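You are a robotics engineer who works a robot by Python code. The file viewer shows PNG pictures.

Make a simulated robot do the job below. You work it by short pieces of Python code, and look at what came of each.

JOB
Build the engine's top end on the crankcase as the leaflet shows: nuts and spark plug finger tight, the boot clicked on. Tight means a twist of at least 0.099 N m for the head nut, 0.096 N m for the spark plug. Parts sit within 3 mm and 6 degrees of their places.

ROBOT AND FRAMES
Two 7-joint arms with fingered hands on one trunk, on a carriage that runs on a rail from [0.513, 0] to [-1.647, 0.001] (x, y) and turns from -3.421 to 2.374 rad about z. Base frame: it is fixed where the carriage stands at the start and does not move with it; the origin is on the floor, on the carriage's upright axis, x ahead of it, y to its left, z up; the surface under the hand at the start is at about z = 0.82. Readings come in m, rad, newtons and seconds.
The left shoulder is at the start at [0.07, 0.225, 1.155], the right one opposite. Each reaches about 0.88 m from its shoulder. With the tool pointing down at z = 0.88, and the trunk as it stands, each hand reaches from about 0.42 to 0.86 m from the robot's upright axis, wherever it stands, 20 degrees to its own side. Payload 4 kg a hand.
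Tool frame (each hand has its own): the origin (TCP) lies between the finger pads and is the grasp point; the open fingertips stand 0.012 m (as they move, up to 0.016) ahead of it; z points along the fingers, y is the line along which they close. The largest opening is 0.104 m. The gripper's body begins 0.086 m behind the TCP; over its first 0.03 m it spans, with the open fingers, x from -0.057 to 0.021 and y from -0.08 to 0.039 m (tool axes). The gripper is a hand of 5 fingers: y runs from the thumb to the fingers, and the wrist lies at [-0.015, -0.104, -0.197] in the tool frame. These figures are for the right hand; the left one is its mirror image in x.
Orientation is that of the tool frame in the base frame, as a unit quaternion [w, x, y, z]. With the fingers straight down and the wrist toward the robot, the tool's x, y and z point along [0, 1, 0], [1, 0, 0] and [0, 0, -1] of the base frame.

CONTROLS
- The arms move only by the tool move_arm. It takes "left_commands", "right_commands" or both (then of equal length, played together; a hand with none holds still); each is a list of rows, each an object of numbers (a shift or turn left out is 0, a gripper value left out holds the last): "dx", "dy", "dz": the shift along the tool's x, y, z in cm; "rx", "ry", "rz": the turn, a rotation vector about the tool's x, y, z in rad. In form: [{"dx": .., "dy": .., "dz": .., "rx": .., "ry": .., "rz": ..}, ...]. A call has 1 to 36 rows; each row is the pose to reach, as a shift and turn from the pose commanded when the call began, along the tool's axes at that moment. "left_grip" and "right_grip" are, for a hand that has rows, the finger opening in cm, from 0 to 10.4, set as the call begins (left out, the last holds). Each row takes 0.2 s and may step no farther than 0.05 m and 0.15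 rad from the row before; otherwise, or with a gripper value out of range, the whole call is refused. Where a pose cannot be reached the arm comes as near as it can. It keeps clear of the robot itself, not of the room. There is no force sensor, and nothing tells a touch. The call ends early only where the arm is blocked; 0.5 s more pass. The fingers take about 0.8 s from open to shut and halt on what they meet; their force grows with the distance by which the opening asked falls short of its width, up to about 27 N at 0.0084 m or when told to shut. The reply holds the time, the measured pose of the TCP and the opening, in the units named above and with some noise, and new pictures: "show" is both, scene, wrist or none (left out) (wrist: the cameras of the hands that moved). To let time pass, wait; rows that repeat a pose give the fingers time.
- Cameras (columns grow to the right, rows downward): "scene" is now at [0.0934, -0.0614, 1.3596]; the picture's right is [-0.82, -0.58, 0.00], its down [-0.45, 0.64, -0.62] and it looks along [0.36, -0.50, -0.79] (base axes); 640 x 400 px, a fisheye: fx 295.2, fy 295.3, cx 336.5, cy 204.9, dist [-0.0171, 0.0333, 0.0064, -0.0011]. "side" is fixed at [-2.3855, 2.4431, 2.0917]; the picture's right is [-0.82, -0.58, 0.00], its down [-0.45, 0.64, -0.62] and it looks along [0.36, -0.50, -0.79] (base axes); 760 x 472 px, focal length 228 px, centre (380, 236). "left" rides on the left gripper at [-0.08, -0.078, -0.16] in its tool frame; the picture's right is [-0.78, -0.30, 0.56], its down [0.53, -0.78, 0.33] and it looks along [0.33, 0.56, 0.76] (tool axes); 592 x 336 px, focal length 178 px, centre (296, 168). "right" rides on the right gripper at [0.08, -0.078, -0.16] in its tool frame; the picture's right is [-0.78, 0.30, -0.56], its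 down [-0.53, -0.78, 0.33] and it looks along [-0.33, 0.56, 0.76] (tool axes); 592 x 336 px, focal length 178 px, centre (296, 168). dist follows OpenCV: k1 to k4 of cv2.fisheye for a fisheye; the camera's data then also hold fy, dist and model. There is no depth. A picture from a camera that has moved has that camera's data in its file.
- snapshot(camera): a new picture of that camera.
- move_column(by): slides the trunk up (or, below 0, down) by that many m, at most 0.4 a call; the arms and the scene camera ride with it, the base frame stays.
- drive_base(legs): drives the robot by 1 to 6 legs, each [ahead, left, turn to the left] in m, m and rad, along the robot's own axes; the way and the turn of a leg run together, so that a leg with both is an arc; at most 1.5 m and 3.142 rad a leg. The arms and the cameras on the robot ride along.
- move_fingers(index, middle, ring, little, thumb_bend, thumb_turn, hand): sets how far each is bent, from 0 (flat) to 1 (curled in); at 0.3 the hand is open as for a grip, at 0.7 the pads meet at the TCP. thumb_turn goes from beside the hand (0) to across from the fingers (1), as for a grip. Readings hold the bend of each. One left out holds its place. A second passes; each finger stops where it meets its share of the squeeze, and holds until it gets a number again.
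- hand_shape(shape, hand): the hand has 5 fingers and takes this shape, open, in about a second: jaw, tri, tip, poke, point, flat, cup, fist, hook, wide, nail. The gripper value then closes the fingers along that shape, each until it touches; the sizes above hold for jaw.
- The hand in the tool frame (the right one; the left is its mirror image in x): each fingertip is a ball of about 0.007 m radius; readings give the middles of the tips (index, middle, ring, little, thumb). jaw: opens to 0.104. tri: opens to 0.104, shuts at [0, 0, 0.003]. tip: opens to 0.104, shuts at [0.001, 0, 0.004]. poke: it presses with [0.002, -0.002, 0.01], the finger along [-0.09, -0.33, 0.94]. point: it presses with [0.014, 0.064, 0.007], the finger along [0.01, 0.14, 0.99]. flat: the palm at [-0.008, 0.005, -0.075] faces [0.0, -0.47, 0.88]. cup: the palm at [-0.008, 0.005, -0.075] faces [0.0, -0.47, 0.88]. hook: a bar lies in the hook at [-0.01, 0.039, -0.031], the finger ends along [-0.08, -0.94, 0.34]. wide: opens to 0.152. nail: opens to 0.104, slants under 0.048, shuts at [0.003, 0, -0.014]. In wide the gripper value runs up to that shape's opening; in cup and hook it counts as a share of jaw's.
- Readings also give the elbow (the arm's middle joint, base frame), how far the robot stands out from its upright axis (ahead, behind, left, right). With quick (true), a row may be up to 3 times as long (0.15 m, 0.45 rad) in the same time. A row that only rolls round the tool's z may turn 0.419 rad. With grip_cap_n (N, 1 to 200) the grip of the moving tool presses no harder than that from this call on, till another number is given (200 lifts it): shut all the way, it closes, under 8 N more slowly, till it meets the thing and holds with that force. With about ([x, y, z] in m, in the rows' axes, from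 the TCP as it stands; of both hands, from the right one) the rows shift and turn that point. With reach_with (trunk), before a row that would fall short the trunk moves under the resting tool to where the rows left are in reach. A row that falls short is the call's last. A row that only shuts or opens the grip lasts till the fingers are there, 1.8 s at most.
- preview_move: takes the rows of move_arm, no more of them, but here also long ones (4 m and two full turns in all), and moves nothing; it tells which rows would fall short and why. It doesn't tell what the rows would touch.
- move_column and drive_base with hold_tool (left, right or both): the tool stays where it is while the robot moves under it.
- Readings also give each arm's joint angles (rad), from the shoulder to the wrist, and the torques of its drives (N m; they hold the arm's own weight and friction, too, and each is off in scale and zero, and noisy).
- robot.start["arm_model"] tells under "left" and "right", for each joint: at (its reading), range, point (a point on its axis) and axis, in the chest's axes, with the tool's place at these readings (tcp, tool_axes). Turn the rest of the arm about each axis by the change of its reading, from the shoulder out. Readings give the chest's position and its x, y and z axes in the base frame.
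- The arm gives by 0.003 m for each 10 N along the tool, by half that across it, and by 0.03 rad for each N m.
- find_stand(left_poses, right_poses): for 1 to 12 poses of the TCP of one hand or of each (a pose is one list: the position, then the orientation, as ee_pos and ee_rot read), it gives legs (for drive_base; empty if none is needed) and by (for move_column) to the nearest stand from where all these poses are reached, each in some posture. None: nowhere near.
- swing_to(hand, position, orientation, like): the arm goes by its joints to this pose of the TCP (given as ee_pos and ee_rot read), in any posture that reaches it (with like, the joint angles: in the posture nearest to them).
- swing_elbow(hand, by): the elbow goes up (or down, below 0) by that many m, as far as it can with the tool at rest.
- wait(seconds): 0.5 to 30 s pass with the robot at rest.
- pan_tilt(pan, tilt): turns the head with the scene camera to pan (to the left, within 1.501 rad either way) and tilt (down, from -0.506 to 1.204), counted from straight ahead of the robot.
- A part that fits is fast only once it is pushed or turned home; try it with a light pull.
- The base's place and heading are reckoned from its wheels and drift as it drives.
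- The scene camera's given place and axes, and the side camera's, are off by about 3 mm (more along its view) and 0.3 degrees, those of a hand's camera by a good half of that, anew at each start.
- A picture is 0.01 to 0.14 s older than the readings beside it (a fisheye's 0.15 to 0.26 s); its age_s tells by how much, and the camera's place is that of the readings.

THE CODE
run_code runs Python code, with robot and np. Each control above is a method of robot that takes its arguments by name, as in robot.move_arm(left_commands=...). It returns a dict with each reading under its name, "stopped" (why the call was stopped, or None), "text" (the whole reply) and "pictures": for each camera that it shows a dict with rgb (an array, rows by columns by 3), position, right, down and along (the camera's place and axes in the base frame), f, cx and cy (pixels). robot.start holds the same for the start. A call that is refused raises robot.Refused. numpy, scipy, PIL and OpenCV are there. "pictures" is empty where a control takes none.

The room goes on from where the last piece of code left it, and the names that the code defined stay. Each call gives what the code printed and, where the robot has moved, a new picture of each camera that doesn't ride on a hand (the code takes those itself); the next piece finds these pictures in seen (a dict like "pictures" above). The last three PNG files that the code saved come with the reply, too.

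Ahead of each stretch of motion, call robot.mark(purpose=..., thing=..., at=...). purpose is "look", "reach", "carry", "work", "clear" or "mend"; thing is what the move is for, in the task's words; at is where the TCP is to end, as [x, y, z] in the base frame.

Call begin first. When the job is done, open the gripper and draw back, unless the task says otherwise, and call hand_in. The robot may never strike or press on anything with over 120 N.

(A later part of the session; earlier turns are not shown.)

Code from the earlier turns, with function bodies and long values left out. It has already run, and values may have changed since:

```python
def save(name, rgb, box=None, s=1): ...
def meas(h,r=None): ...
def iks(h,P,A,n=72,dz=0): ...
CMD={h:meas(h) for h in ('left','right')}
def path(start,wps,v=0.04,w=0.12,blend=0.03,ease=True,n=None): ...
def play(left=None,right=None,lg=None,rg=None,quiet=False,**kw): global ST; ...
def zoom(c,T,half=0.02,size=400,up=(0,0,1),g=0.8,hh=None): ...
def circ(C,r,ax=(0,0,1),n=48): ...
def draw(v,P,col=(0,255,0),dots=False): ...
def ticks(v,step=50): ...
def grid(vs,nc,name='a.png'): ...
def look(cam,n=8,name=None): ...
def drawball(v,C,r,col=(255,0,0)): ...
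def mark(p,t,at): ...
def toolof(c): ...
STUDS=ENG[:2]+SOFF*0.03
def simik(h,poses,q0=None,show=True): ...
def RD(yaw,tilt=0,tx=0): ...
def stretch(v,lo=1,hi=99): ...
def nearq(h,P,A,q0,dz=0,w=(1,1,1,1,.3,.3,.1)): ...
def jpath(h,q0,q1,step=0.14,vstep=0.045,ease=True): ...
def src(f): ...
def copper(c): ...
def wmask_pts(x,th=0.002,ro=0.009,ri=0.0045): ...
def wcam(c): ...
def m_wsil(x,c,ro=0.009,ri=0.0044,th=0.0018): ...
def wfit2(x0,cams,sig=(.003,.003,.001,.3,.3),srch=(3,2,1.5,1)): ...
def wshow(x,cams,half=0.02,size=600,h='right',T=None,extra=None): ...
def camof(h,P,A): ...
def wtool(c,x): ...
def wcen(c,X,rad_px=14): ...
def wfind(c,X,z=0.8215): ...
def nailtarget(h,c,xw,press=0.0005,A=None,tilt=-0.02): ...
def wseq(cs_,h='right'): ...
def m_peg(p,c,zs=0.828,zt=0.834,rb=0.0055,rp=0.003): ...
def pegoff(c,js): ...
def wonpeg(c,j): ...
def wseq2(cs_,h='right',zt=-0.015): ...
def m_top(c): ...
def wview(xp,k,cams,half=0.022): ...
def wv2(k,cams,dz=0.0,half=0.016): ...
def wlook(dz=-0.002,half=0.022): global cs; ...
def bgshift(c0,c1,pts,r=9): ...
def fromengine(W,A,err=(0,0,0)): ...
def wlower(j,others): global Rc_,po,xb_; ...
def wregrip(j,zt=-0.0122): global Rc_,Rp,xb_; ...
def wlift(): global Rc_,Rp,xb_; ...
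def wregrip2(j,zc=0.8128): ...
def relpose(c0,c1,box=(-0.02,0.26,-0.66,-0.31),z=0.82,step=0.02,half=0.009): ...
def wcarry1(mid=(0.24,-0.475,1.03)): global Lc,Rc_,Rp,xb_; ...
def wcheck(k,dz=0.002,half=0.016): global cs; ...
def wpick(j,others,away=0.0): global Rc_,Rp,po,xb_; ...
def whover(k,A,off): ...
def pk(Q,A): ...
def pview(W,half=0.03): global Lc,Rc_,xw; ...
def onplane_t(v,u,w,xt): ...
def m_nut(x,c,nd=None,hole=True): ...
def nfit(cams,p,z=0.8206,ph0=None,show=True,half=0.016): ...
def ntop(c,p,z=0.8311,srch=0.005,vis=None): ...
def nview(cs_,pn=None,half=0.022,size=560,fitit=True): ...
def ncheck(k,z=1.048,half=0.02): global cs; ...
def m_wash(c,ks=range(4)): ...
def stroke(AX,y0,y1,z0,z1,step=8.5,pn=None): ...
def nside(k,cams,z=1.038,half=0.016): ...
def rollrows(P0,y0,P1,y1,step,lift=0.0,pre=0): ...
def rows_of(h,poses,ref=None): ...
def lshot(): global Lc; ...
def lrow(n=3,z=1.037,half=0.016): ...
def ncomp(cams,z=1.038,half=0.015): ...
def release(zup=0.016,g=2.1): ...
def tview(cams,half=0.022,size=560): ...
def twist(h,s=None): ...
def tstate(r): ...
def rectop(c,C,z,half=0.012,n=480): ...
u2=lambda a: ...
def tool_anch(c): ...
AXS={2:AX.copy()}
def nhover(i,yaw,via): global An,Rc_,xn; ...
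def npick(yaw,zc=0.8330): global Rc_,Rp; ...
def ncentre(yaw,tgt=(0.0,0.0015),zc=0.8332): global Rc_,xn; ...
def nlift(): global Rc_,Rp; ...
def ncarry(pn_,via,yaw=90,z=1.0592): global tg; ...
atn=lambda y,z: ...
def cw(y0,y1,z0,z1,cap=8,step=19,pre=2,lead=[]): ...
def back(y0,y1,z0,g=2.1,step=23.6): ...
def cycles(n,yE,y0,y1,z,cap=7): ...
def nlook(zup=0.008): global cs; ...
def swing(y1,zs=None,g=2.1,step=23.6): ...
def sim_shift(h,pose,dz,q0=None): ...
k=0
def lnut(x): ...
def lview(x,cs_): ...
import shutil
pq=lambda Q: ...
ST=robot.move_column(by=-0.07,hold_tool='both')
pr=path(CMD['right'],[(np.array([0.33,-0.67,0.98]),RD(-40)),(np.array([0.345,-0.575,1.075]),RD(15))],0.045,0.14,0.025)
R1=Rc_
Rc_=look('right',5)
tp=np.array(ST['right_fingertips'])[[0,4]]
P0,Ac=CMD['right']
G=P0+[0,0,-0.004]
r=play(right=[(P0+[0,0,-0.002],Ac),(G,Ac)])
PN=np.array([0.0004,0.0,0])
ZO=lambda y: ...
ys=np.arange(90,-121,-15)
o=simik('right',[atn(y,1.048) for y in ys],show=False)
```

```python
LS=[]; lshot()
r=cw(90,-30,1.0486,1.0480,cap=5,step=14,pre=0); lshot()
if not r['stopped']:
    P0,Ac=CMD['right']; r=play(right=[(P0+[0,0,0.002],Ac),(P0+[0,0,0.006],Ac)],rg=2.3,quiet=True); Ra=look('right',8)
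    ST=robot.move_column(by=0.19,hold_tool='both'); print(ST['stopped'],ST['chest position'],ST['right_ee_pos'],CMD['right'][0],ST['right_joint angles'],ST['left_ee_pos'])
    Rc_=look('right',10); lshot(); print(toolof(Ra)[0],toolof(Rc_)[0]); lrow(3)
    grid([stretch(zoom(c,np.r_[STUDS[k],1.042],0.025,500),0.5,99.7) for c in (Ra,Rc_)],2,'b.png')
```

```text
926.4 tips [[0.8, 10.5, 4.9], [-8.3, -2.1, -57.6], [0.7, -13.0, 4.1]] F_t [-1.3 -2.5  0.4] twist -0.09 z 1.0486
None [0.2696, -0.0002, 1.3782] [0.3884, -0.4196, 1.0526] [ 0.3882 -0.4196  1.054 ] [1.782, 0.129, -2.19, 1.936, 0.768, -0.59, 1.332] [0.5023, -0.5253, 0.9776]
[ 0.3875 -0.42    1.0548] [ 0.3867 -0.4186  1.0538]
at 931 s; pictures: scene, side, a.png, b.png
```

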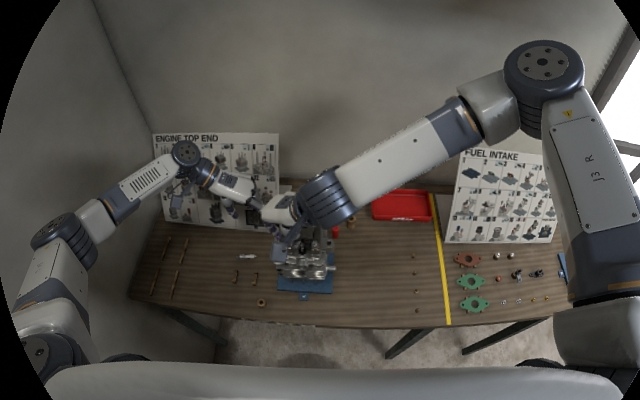

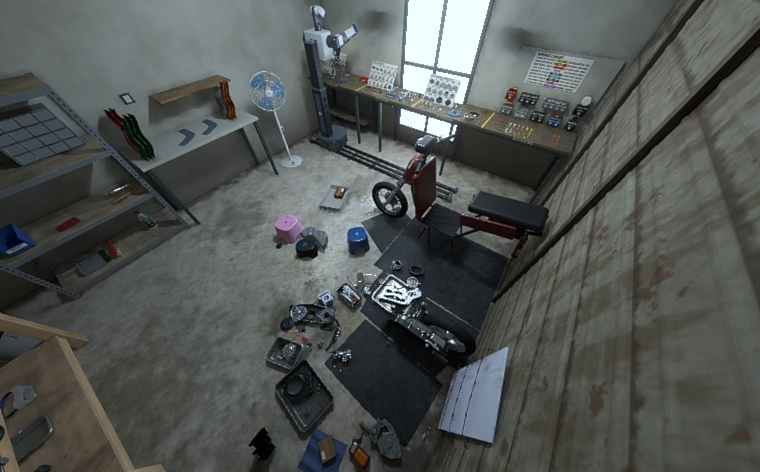

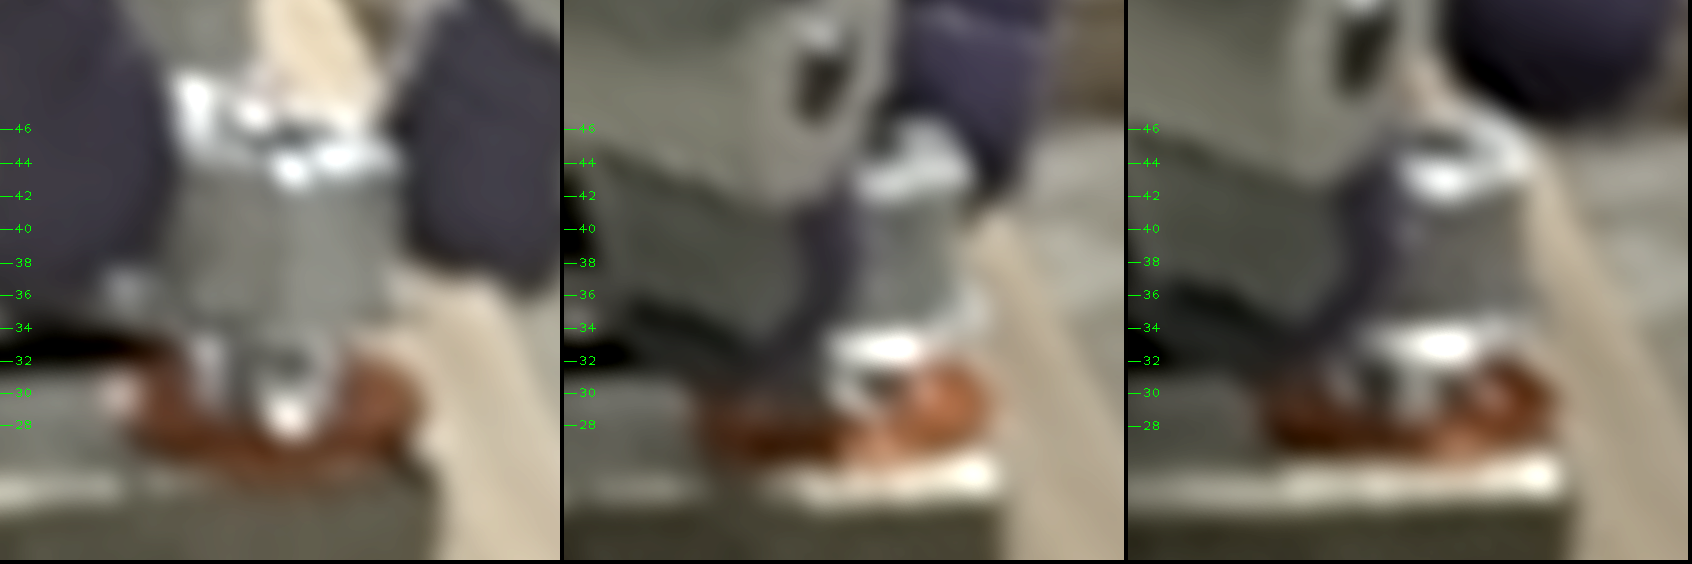

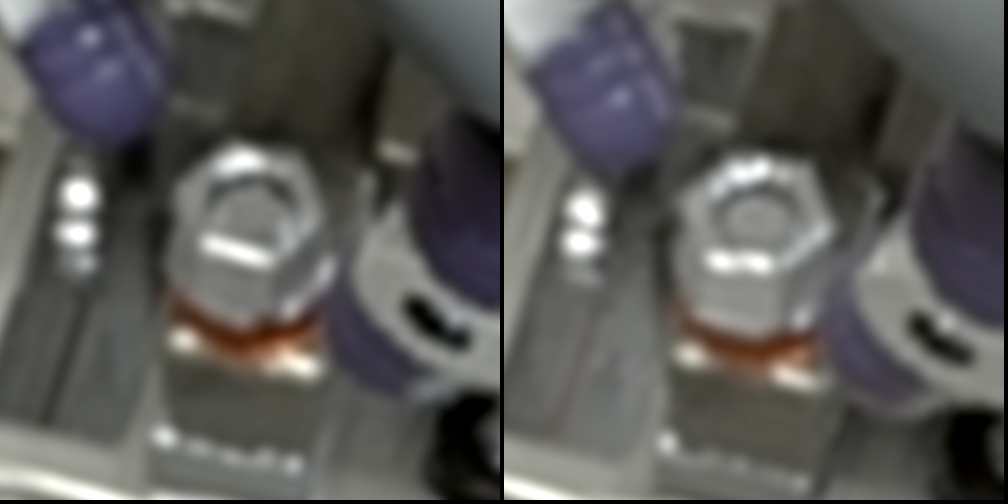

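```python
def hexph(c,z=1.0406,p=None):
    x=ntop(c,STUDS[k] if p is None else p,z,0.004); return x,np.degrees(x[3])%60
for c in (Ra,Rc_): x,ph=hexph(c,1.045); print(x,ph)
grid([rectop(c,hexph(c,1.045)[0],1.045,n=400) for c in (Ra,Rc_)],2,'a.png')
AX=np.array([0.3884,-0.4196,1.048]); AXS[0]=AX.copy()
ys=np.r_[np.arange(-30,171,20),np.arange(150,-111,-20)]; o=simik('right',[atn(y,1.048) for y in ys],show=False)
for y,q in zip(ys,o): print(y,q.round(2))
```

```text
[ 0.3876 -0.4231  1.0348 -0.006 ] 59.65429217045212
[ 0.387  -0.4219  1.0348 -0.0356] 57.95757359355352
-30 [ 1.77  0.13 -2.19  1.93  0.75 -0.59  1.33  0.03 -0.41  1.43]
-10 [ 1.92  0.03 -2.38  1.84  0.9  -0.16  1.05  0.06 -0.4   1.48]
10 [ 2.05 -0.18 -2.61  1.71  0.88  0.31  0.98  0.13 -0.38  1.51]
30 [ 2.04 -0.29 -2.71  1.55  0.7   0.63  0.94  0.16 -0.37  1.51]
50 [ 2.   -0.37 -2.75  1.38  0.52  0.89  0.86  0.19 -0.37  1.49]
70 [ 1.95 -0.44 -2.77  1.22  0.36  1.11  0.74  0.21 -0.36  1.47]
90 [ 1.9  -0.51 -2.78  1.09  0.2   1.3   0.57  0.23 -0.36  1.46]
110 [ 1.87 -0.58 -2.78  1.    0.05  1.43  0.38  0.25 -0.34  1.44]
130 [ 1.88 -0.66 -2.78  0.97 -0.1   1.49  0.16  0.27 -0.33  1.44]
150 [ 1.93 -0.72 -2.76  1.02 -0.24  1.47 -0.07  0.29 -0.31  1.45]
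170 [ 2.01 -0.77 -2.72  1.13 -0.39  1.37 -0.28  0.3  -0.29  1.46]
150 [ 1.93 -0.72 -2.76  1.02 -0.24  1.47 -0.07  0.29 -0.31  1.45]
130 [ 1.88 -0.66 -2.78  0.97 -0.09  1.49  0.15  0.27 -0.33  1.44]
110 [ 1.87 -0.59 -2.79  1.    0.06  1.43  0.37  0.25 -0.34  1.44]
90 [ 1.9  -0.51 -2.78  1.09  0.21  1.3   0.57  0.23 -0.36  1.46]
70 [ 1.95 -0.44 -2.76  1.22  0.36  1.11  0.74  0.21 -0.36  1.47]
50 [ 2.   -0.37 -2.74  1.38  0.52  0.89  0.86  0.19 -0.37  1.49]
30 [ 2.04 -0.29 -2.7   1.55  0.69  0.63  0.95  0.16 -0.37  1.51]
10 [ 2.05 -0.18 -2.61  1.71  0.88  0.31  0.98  0.13 -0.38  1.51]
-10 [ 1.9   0.04 -2.36  1.84  0.97 -0.17  0.97  0.06 -0.4   1.48]
-30 [ 1.7   0.17 -2.12  1.93  0.78 -0.65  1.23  0.02 -0.42  1.41]
-50 [ 1.61  0.15 -2.03  1.97  0.7  -1.    1.55  0.03 -0.42  1.38]
-70 [ 1.55  0.07 -1.98  1.95  0.72 -1.3   1.82  0.06 -0.42  1.36]
-90 [ 1.5  -0.02 -1.92  1.87  0.8  -1.55  2.07  0.09 -0.42  1.35]
-110 [ 1.44 -0.1  -1.86  1.75  0.9  -1.76  2.3   0.11 -0.41  1.33]
at 931 s; pictures: a.png
```

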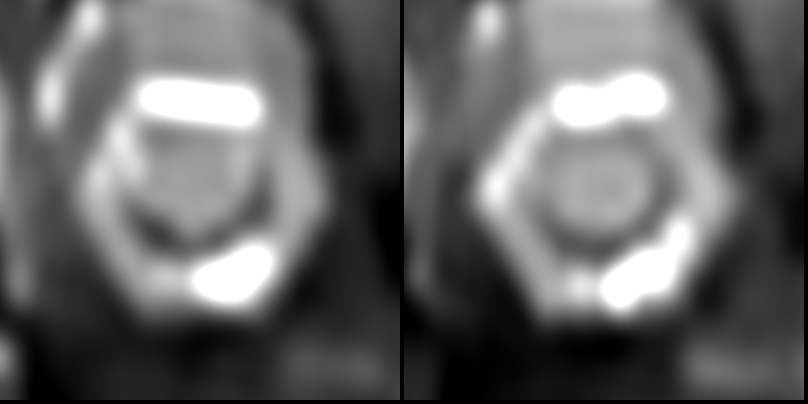

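```python
ys=np.linspace(-30,150,10)[1:]; p=robot.preview_move(right_commands=rows_of('right',[atn(y,1.052) for y in ys])); print(p['text'][:900])
```

```text
every row is in reach
right fingertips at the last pose, as now bent (base frame): [[0.372, -0.41, 1.048], [0.397, -0.413, 1.099], [0.408, -0.401, 1.107], [0.414, -0.391, 1.114], [0.405, -0.429, 1.049]]
at 931 s; pictures: scene, side
```

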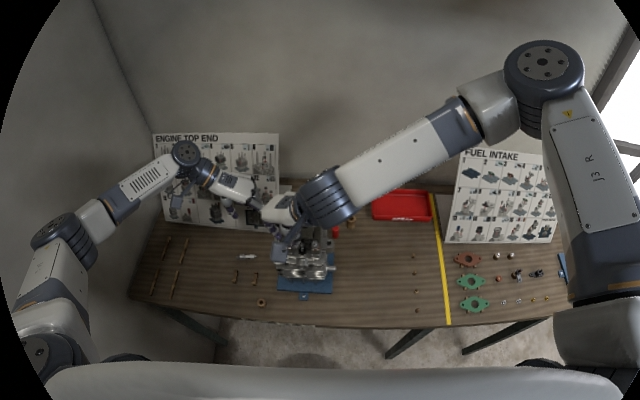

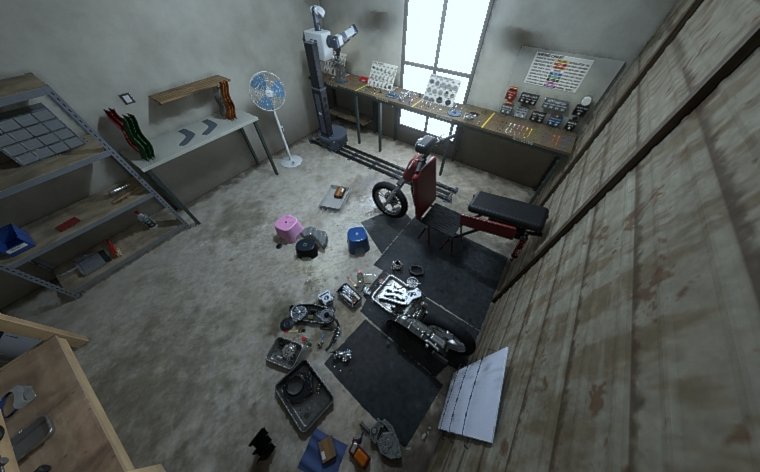

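```python
ZSW=1.049; mark('work','head nut',AX)
r=swing(150,zs=1.049,g=2.1); print(r['stopped'],r['right_joint angles'],r['right_ee_pos']); lshot(); Ra=look('right',6)
if not r['stopped']:
    r=cw(150,-90,1.0468,1.046,cap=6,pre=3); lshot(); print(r['right_joint angles']); lrow(3); Rc_=look('right',6)
    grid([stretch(zoom(c,np.r_[STUDS[k],1.042],0.025,500),0.5,99.7) for c in (Ra,Rc_)],2,'b.png')
```

```text
None [1.374, -0.309, -1.747, 1.023, -1.449, 1.986, 0.37] [0.3891, -0.4192, 1.0484]
937.5 tips [[1.1, 9.7, 3.8], [-8.7, -2.9, -58.8], [0.8, -13.2, 2.3]] F_t [-1.  -1.1  2.6] twist -0.113 z 1.0462
[0.323, -0.091, -0.695, 1.934, -2.857, 1.588, 3.014]
at 938 s; pictures: scene, side, a.png, b.png
```

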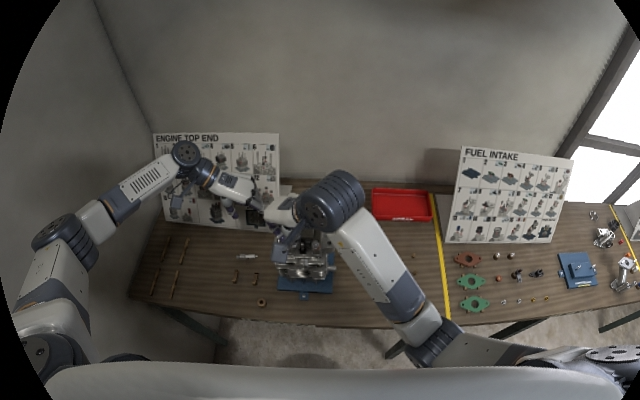

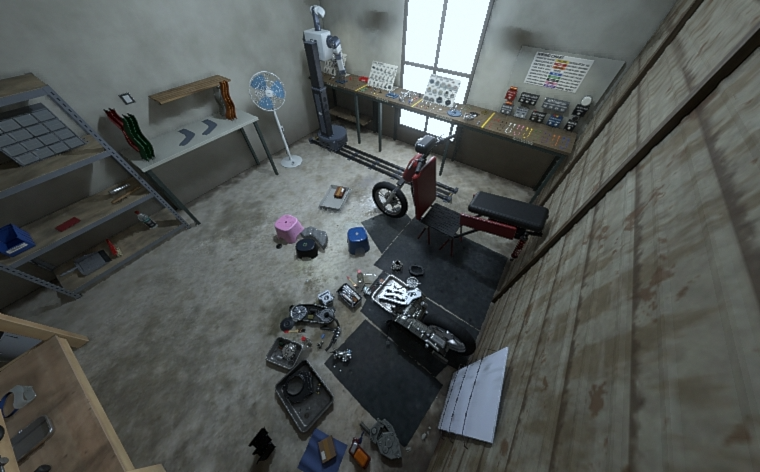

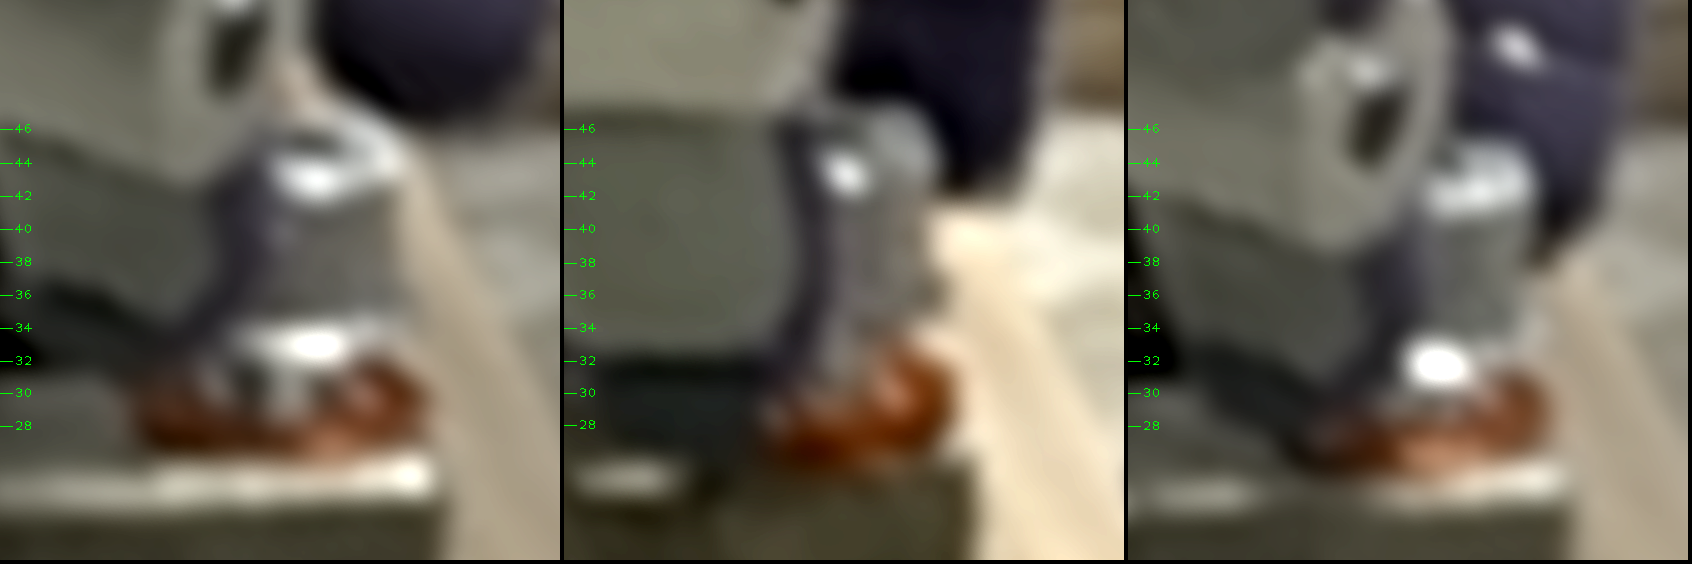

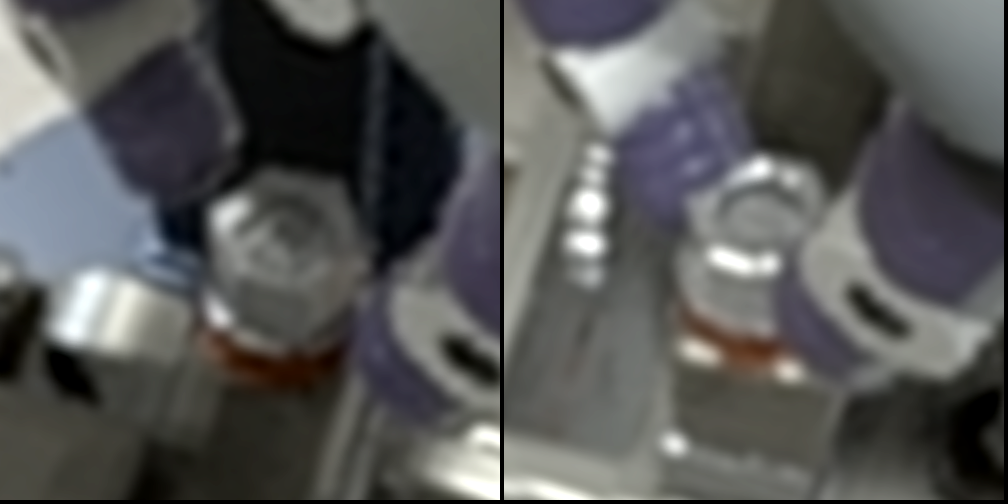

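```python
print(r['text'][:1500]); P,A=meas('right'); print(np.degrees(np.arctan2(A[1,1],A[0,1])),A[:,2],P)
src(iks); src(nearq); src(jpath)
```

```text
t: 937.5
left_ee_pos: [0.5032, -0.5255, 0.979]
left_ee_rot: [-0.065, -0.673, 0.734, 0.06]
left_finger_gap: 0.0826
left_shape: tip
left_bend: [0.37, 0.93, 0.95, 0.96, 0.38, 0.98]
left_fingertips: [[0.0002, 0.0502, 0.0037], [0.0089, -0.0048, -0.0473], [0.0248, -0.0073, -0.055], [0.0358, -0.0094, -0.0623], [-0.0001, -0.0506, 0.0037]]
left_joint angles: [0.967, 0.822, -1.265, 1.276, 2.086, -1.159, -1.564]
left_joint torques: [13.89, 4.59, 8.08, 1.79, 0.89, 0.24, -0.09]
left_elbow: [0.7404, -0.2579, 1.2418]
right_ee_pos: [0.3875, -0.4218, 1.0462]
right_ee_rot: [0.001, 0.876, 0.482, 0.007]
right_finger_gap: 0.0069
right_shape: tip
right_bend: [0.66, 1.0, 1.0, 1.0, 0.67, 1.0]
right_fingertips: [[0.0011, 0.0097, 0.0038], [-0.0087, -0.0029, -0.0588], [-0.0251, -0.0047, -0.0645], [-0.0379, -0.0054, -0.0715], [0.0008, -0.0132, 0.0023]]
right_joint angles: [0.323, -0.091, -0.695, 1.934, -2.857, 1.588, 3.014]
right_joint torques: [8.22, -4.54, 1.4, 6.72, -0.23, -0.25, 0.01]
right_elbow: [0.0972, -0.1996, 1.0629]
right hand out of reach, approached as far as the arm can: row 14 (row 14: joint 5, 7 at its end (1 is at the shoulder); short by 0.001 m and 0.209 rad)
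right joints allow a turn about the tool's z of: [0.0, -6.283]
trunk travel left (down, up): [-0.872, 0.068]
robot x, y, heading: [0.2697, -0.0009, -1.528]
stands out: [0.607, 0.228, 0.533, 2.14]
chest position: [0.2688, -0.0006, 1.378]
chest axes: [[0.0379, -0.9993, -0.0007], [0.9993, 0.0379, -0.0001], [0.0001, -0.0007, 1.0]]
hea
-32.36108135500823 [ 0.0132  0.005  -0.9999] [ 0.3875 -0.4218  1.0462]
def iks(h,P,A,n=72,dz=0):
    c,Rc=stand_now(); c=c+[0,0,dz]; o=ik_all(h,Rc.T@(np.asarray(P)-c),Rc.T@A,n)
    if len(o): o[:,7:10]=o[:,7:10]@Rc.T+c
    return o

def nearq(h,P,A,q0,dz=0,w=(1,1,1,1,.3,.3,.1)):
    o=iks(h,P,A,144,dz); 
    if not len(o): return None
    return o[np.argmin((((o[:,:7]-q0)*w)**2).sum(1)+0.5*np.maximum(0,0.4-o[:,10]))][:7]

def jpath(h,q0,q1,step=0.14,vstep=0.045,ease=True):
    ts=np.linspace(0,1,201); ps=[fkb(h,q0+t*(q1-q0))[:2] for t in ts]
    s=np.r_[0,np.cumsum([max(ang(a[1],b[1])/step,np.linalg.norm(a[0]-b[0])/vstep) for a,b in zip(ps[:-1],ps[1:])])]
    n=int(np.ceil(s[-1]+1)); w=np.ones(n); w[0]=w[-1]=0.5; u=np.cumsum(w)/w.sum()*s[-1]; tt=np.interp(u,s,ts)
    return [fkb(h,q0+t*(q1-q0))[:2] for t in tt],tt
at 938 s; pictures: none, as the robot has not moved
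```

```python
def short(r): return 'out of reach' in r['text']
def yawof(A): return np.degrees(np.arctan2(A[1,1],A[0,1]))
Rc_=look('right',10); P,A=toolof(Rc_); print(P,yawof(A),A[:,2]); CMD['right']=(P,A)
r=play(right=[atn(-30,1.0485),atn(-23,1.049)],rg=2.1); print(short(r),yawof(meas('right')[1]))
```

```text
[ 0.3859 -0.4216  1.047 ] -32.43676776129372 [ 0.0111  0.0061 -0.9999]
t 938.4 stopped: None
  right [ 0.3888 -0.4193  1.0479] err [ 0.6  0.7 -1.1] [-0.4  0.6  0.3] gap 0.0216 F [-0.1 -0.1  0.3] q [0.42, -0.02, -0.75, 1.9, -2.69, 1.57, 2.95]
False -22.68536097449529
at 938 s; pictures: scene, side
```

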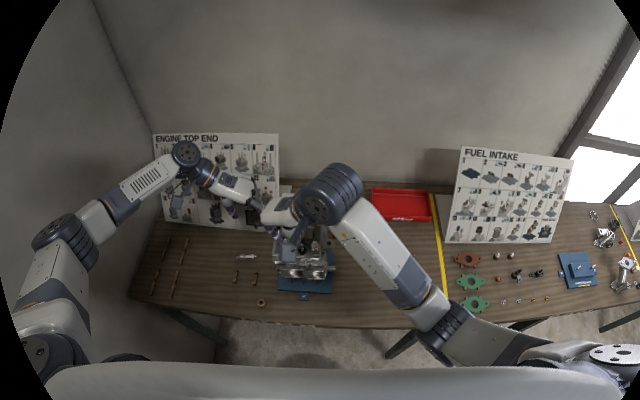

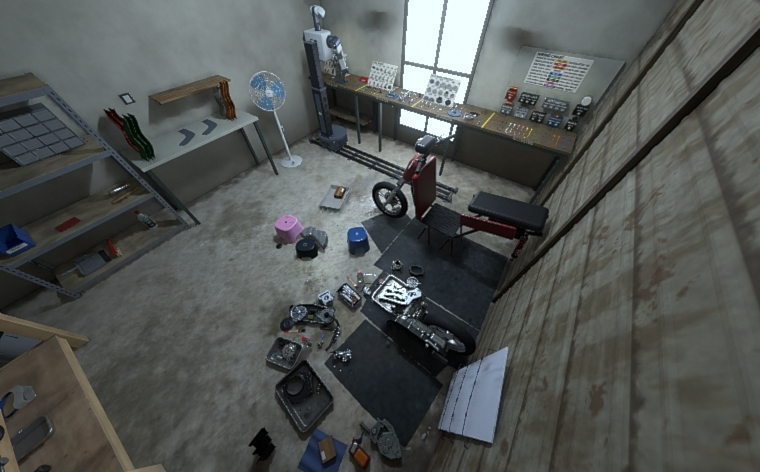

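```python
_play=play
def play(left=None,right=None,lg=None,rg=None,quiet=False,**kw):
    r=_play(left=left,right=right,lg=lg,rg=rg,quiet=quiet,**kw)
    if short(r):
        print('SHORT:',[l for l in r['text'].split('\n') if 'out of reach' in l]); r['stopped']=r['stopped'] or 'short'
        for h,p in (('left',left),('right',right)):
            if p and (h+' hand out of reach') in r['text']: CMD[h]=toolof(look(h,6))
    return r
ys=np.r_[np.linspace(-23,208,12)[1:],np.linspace(208,-20,12)[1:]]; p=robot.preview_move(right_commands=rows_of('right',[atn(y,1.049) for y in ys])); print(p['text'][:600])
```

```text
every row is in reach
right fingertips at the last pose, as now bent (base frame): [[0.407, -0.424, 1.044], [0.385, -0.427, 1.104], [0.376, -0.441, 1.11], [0.371, -0.451, 1.117], [0.372, -0.412, 1.045]]
at 938 s; pictures: scene, side
```

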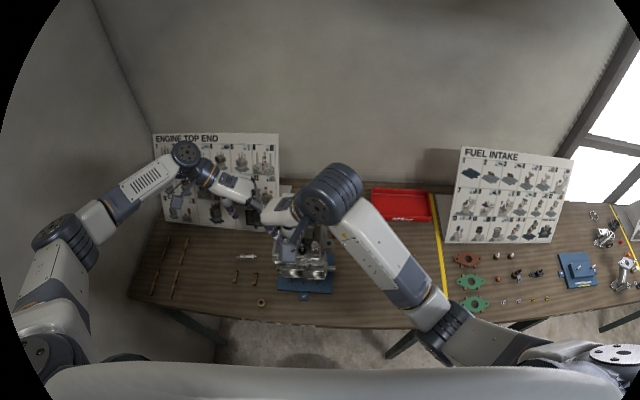

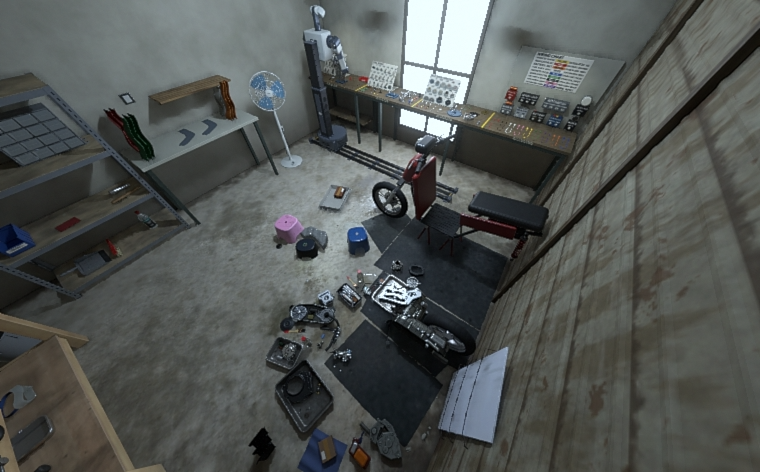

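```python
mark('work','head nut',AX)
r=swing(208,zs=1.049,g=2.1); print(r['stopped'],r['right_joint angles'],r['right_ee_pos'],r['right_elbow']); Ra=look('right',6)
z=1.0458
if not r['stopped']:
    r=cw(208,-20,z,z-0.0008,cap=6,pre=3); z-=0.0008; lshot(); print(r['right_joint angles'])
if not r['stopped']:
    z=cycles(1,-20,220,-20,z,cap=6)
lrow(3); Rc_=look('right',6); grid([stretch(zoom(c,np.r_[STUDS[k],1.042],0.025,500),0.5,99.7) for c in (Ra,Rc_)],2,'b.png')
```

```text
None [1.365, -0.253, -1.782, 1.421, -1.96, 2.007, -0.346] [0.391, -0.4185, 1.0485] [0.1627, -0.389, 1.305]
945.6 tips [[0.9, 10.6, 2.4], [-8.4, -1.5, -58.2], [0.1, -13.4, 2.7]] F_t [ 0.8  1.  -1.7] twist -0.067 z 1.0445
[0.503, 0.07, -0.831, 1.885, -2.557, 1.496, 3.009]
948.6 back None F [ 0.1 -0.4 -1.2] z 1.0481 vs 1.049
953.2 tips [[1.4, 11.4, 2.9], [-9.0, -3.3, -59.2], [-0.2, -13.0, 4.3]] F_t [2.1 4.5 0.8] twist -0.054 z 1.0438
at 953 s; pictures: scene, side, a.png, b.png
```

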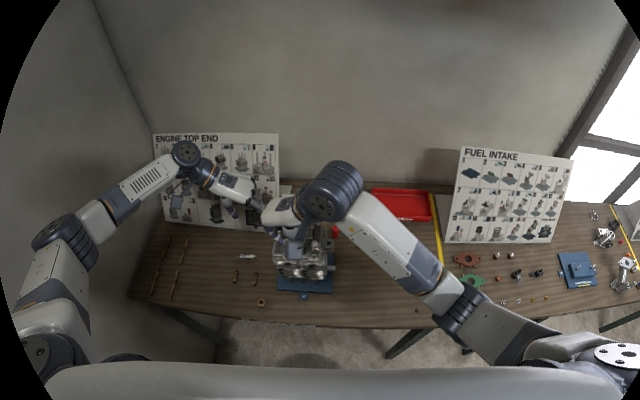

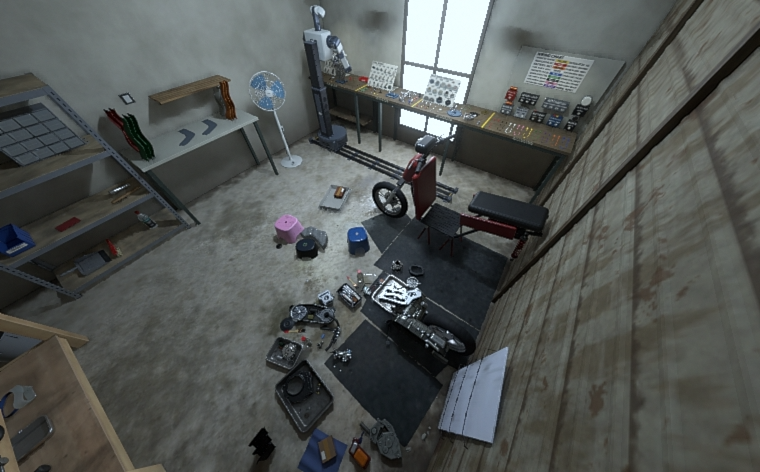

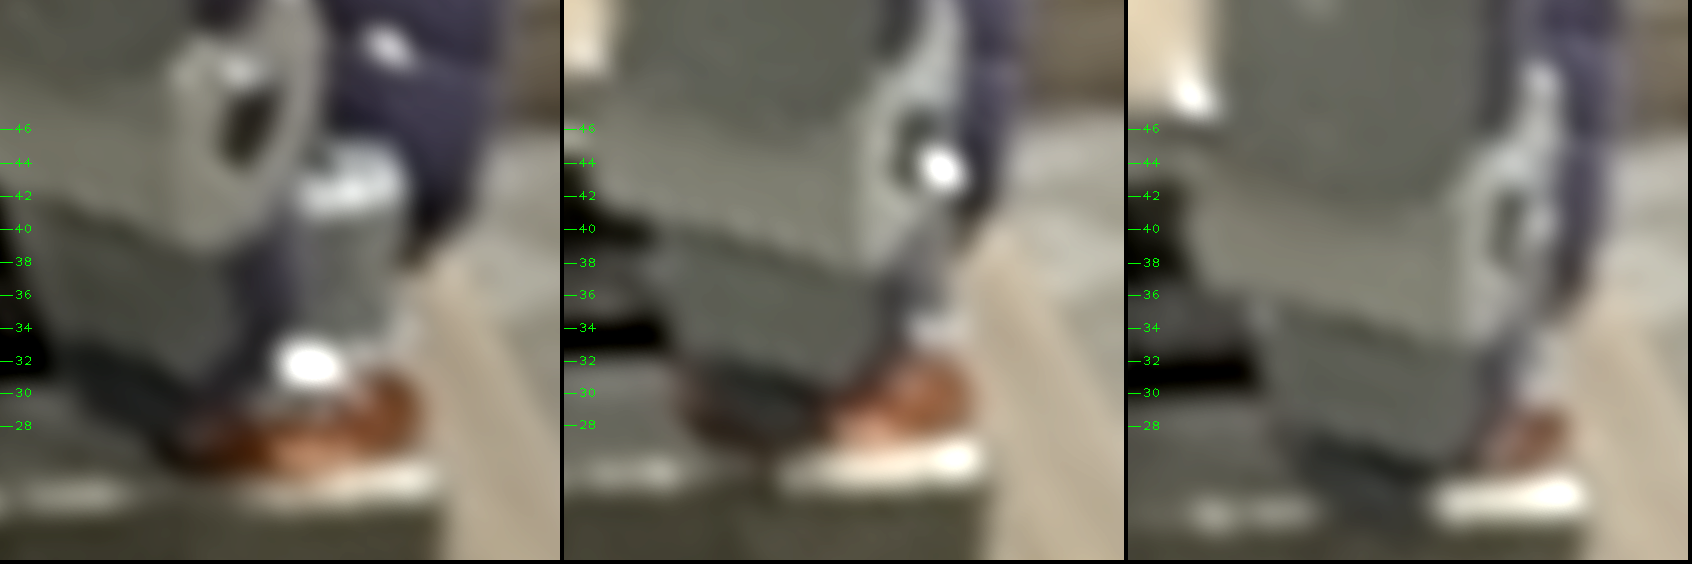

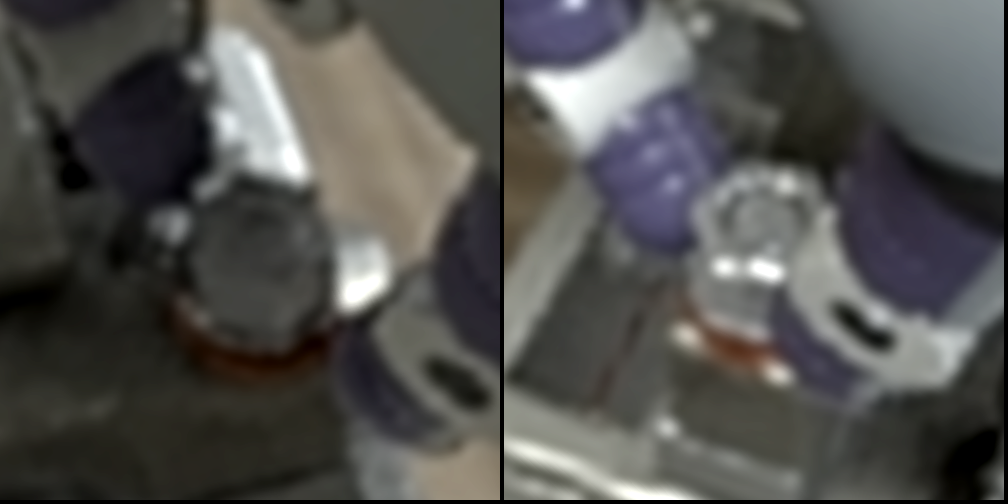

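```python
z=cycles(2,-20,220,-20,z,cap=6); print(z)
if not ST['stopped'] and not short(ST):
    r=back(-20,100,z); lshot(); Rc_=look('right',10); x,ph=hexph(Rc_,1.0415); print(x,ph); lrow(2); save('b.png',rectop(Rc_,x,1.0415,n=400)); print(ST['right_joint angles'])
```

```text
956.3 back None F [-0.1  0.   0.3] z 1.047 vs 1.049
960.8 tips [[0.5, 5.3, 3.9], [-8.5, -1.8, -59.1], [-0.7, -10.9, 2.5]] F_t [ 4.2 -1.1  1.7] twist -0.007 z 1.0431
963.9 back None F [-0.6 -0.4 -0.6] z 1.0478 vs 1.049
968.4 tips [[2.1, 7.4, 1.9], [-9.7, -1.5, -59.3], [-7.0, 3.8, -2.4]] F_t [ 6.8 -6.1  3.5] twist 0.028 z 1.0421
1.0425000000000004
970.7 back None F [-0.2 -0.4 -0.1] z 1.0496 vs 1.049
[ 0.3834 -0.4175  1.0313  0.4598] 26.342150756660047
[1.279, -0.154, -1.559, 1.026, -1.283, 1.796, 1.093]
at 971 s; pictures: scene, side, a.png, b.png
```

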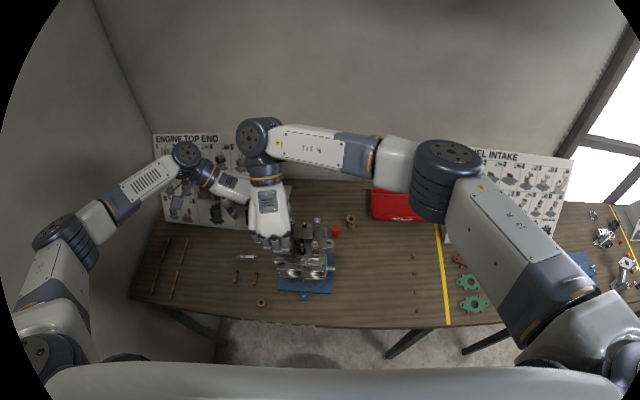

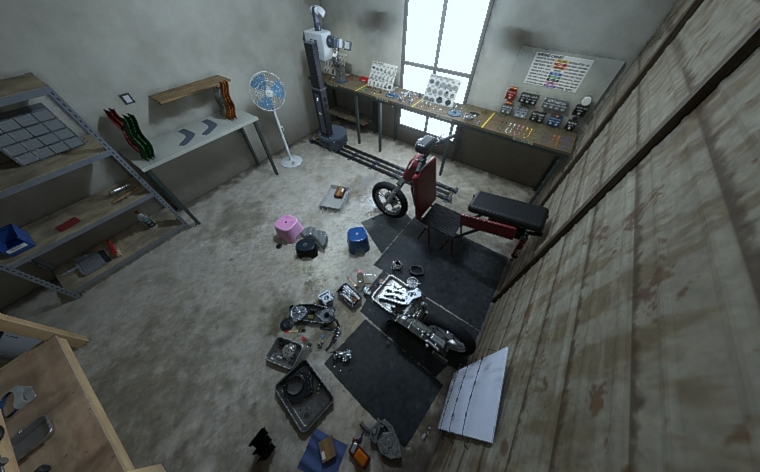

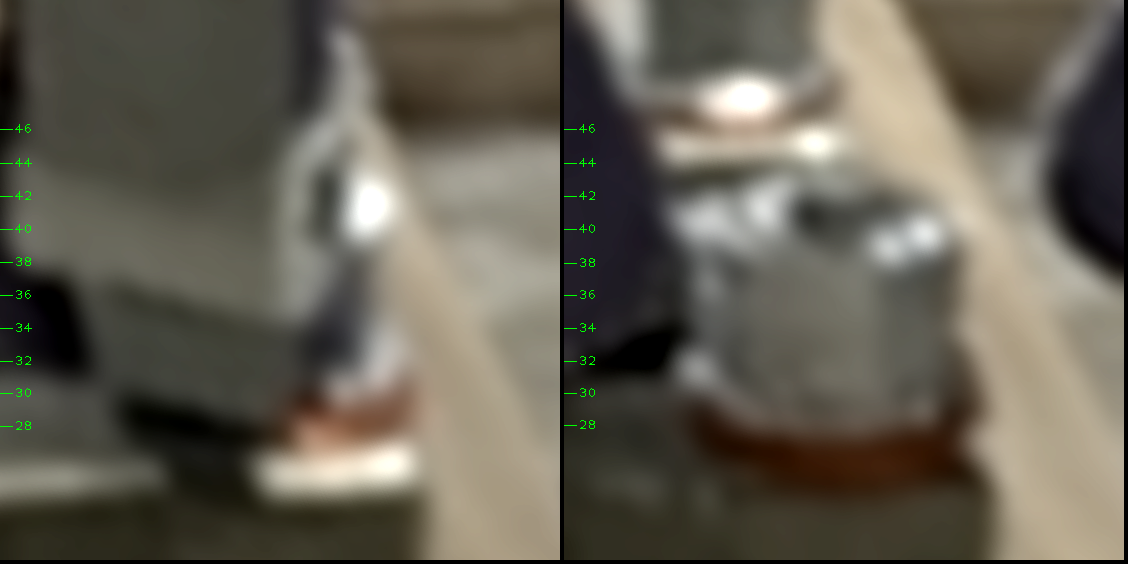

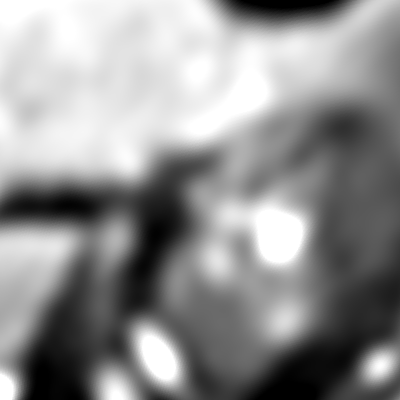

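```python
Rc_=look('right',16); Lc=lshot()
v=stretch(zoom(Rc_,np.r_[STUDS[k],1.040],0.028,800),0.5,99); ticks(v,50)
P,A=toolof(Rc_)
for t in np.array(ST['right_fingertips'])[[0,4]]: drawball(v,P+A@t,0.007)
draw(v,circ(np.r_[STUDS[k],1.0304],0.008,np.array([0,0,1.]),30),(0,255,255),True)
v2=stretch(zoom(Lc,np.r_[STUDS[k],1.040],0.028,800),0.5,99.7); ticks(v2,50)
for t in np.array(ST['right_fingertips'])[[0,4]]: drawball(v2,P+A@t,0.007)
grid([v,v2],2,'a.png'); print(P,CMD['right'][0],A[:,2],v['right'])
```

```text
[ 0.3908 -0.4197  1.0496] [ 0.3888 -0.4195  1.049 ] [-0.0062  0.0014 -1.    ] [ 0.8308 -0.5565  0.    ]
at 971 s; pictures: a.png
```

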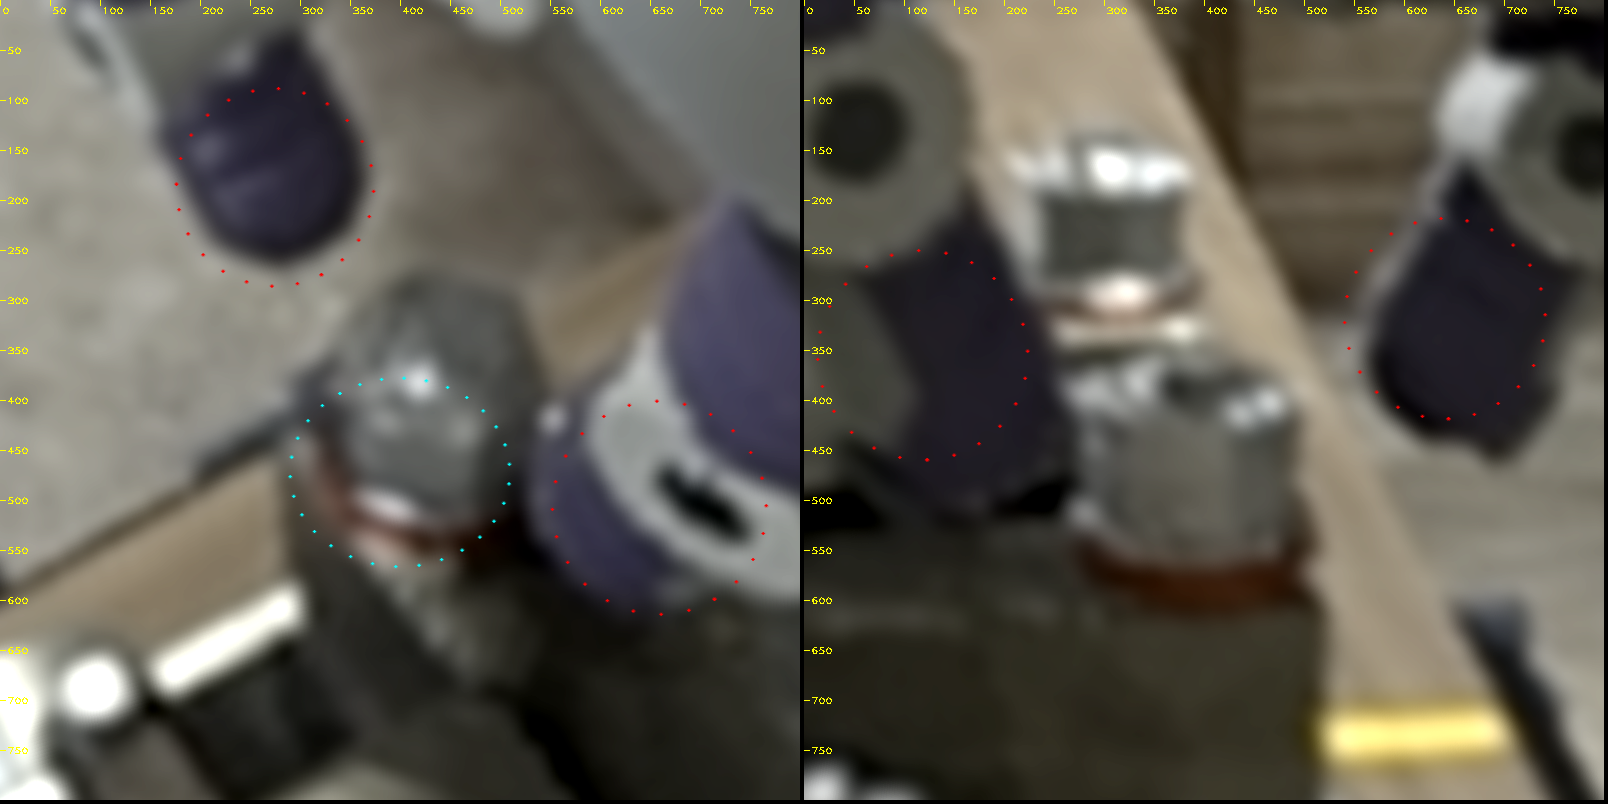

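```python
z=1.0445
r=cw(109,29,z,z-0.0002,cap=6,pre=3,step=14,lead=[atn(105,1.047)]); print(r['right_joint angles']); Rc_=look('right',10); lshot()
grid([stretch(zoom(c,np.r_[STUDS[k],1.038],0.022,600),0.5,99.5) for c in (Rc_,Lc)],2,'a.png')
```

```text
973.3 tips [[1.3, 10.4, 3.7], [-8.6, -3.2, -59.3], [-1.2, -12.1, 3.1]] F_t [2.9 1.4 0. ] twist 0.059 z 1.0432
[1.203, 0.234, -1.503, 1.546, -1.457, 1.086, 2.29]
at 973 s; pictures: scene, side, a.png
```

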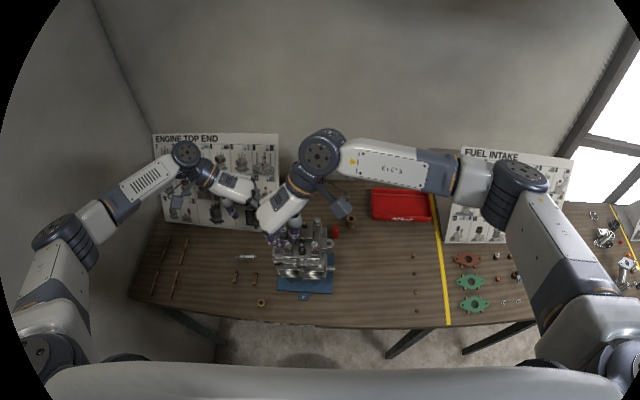

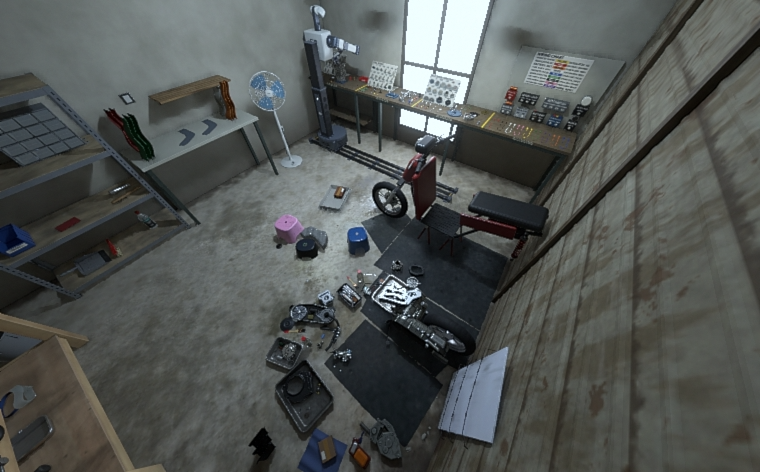

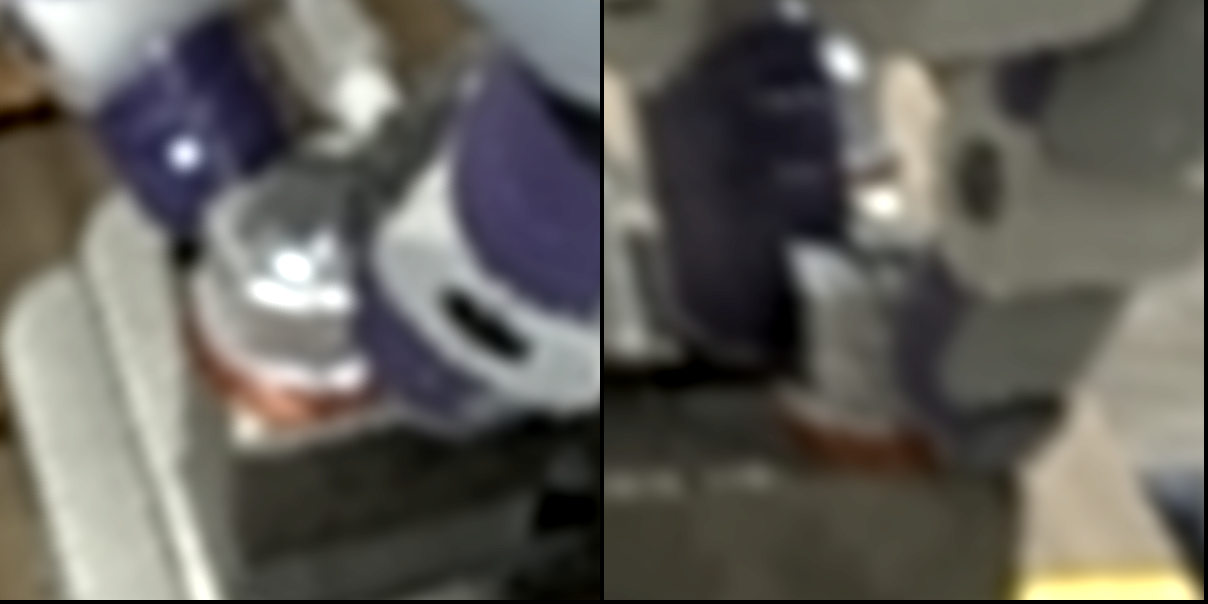

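```python
def lag(r): t=np.array(r['right_fingertips'])*1000; return t[0,0]-t[4,0], t[0,1]-t[4,1]
r=back(29,209,z-0.0002); z=1.0440; y=209
r=cw(y,y-60,z,z,cap=7,pre=3,step=19); y-=60; print(y,np.round(lag(r),1))
while y>30 and lag(r)[0]<4 and lag(r)[1]>19 and not r['stopped']:
    r=play(right=[atn(y-10,z),atn(y-20,z)],quiet=True); y-=20; tstate(r); print('  ',y,np.round(lag(r),1))
Rc_=look('right',10); lshot(); grid([stretch(zoom(c,np.r_[STUDS[k],1.038],0.022,600),0.5,99.5) for c in (Rc_,Lc)],2,'a.png')
```

```text
976.2 back None F [ 0.1 -0.3 -0.5] z 1.0477 vs 1.049
978.2 tips [[1.1, 10.9, 3.7], [-8.8, -2.6, -57.8], [1.6, -11.9, 2.8]] F_t [-1.7  1.1  1.8] twist 0.003 z 1.0427
149 [-0.5 22.8]
979.2 tips [[0.8, 10.5, 3.0], [-9.0, -2.1, -57.5], [0.6, -9.7, 2.3]] F_t [-0.3 -0.8  0.5] twist -0.045 z 1.0431
   129 [ 0.2 20.2]
980.1 tips [[1.4, 8.2, 2.3], [-9.0, -2.1, -57.5], [0.6, -8.4, 2.5]] F_t [-0.5  0.1 -0. ] twist -0.057 z 1.0423
   109 [ 0.8 16.6]
at 980 s; pictures: scene, side, a.png
```

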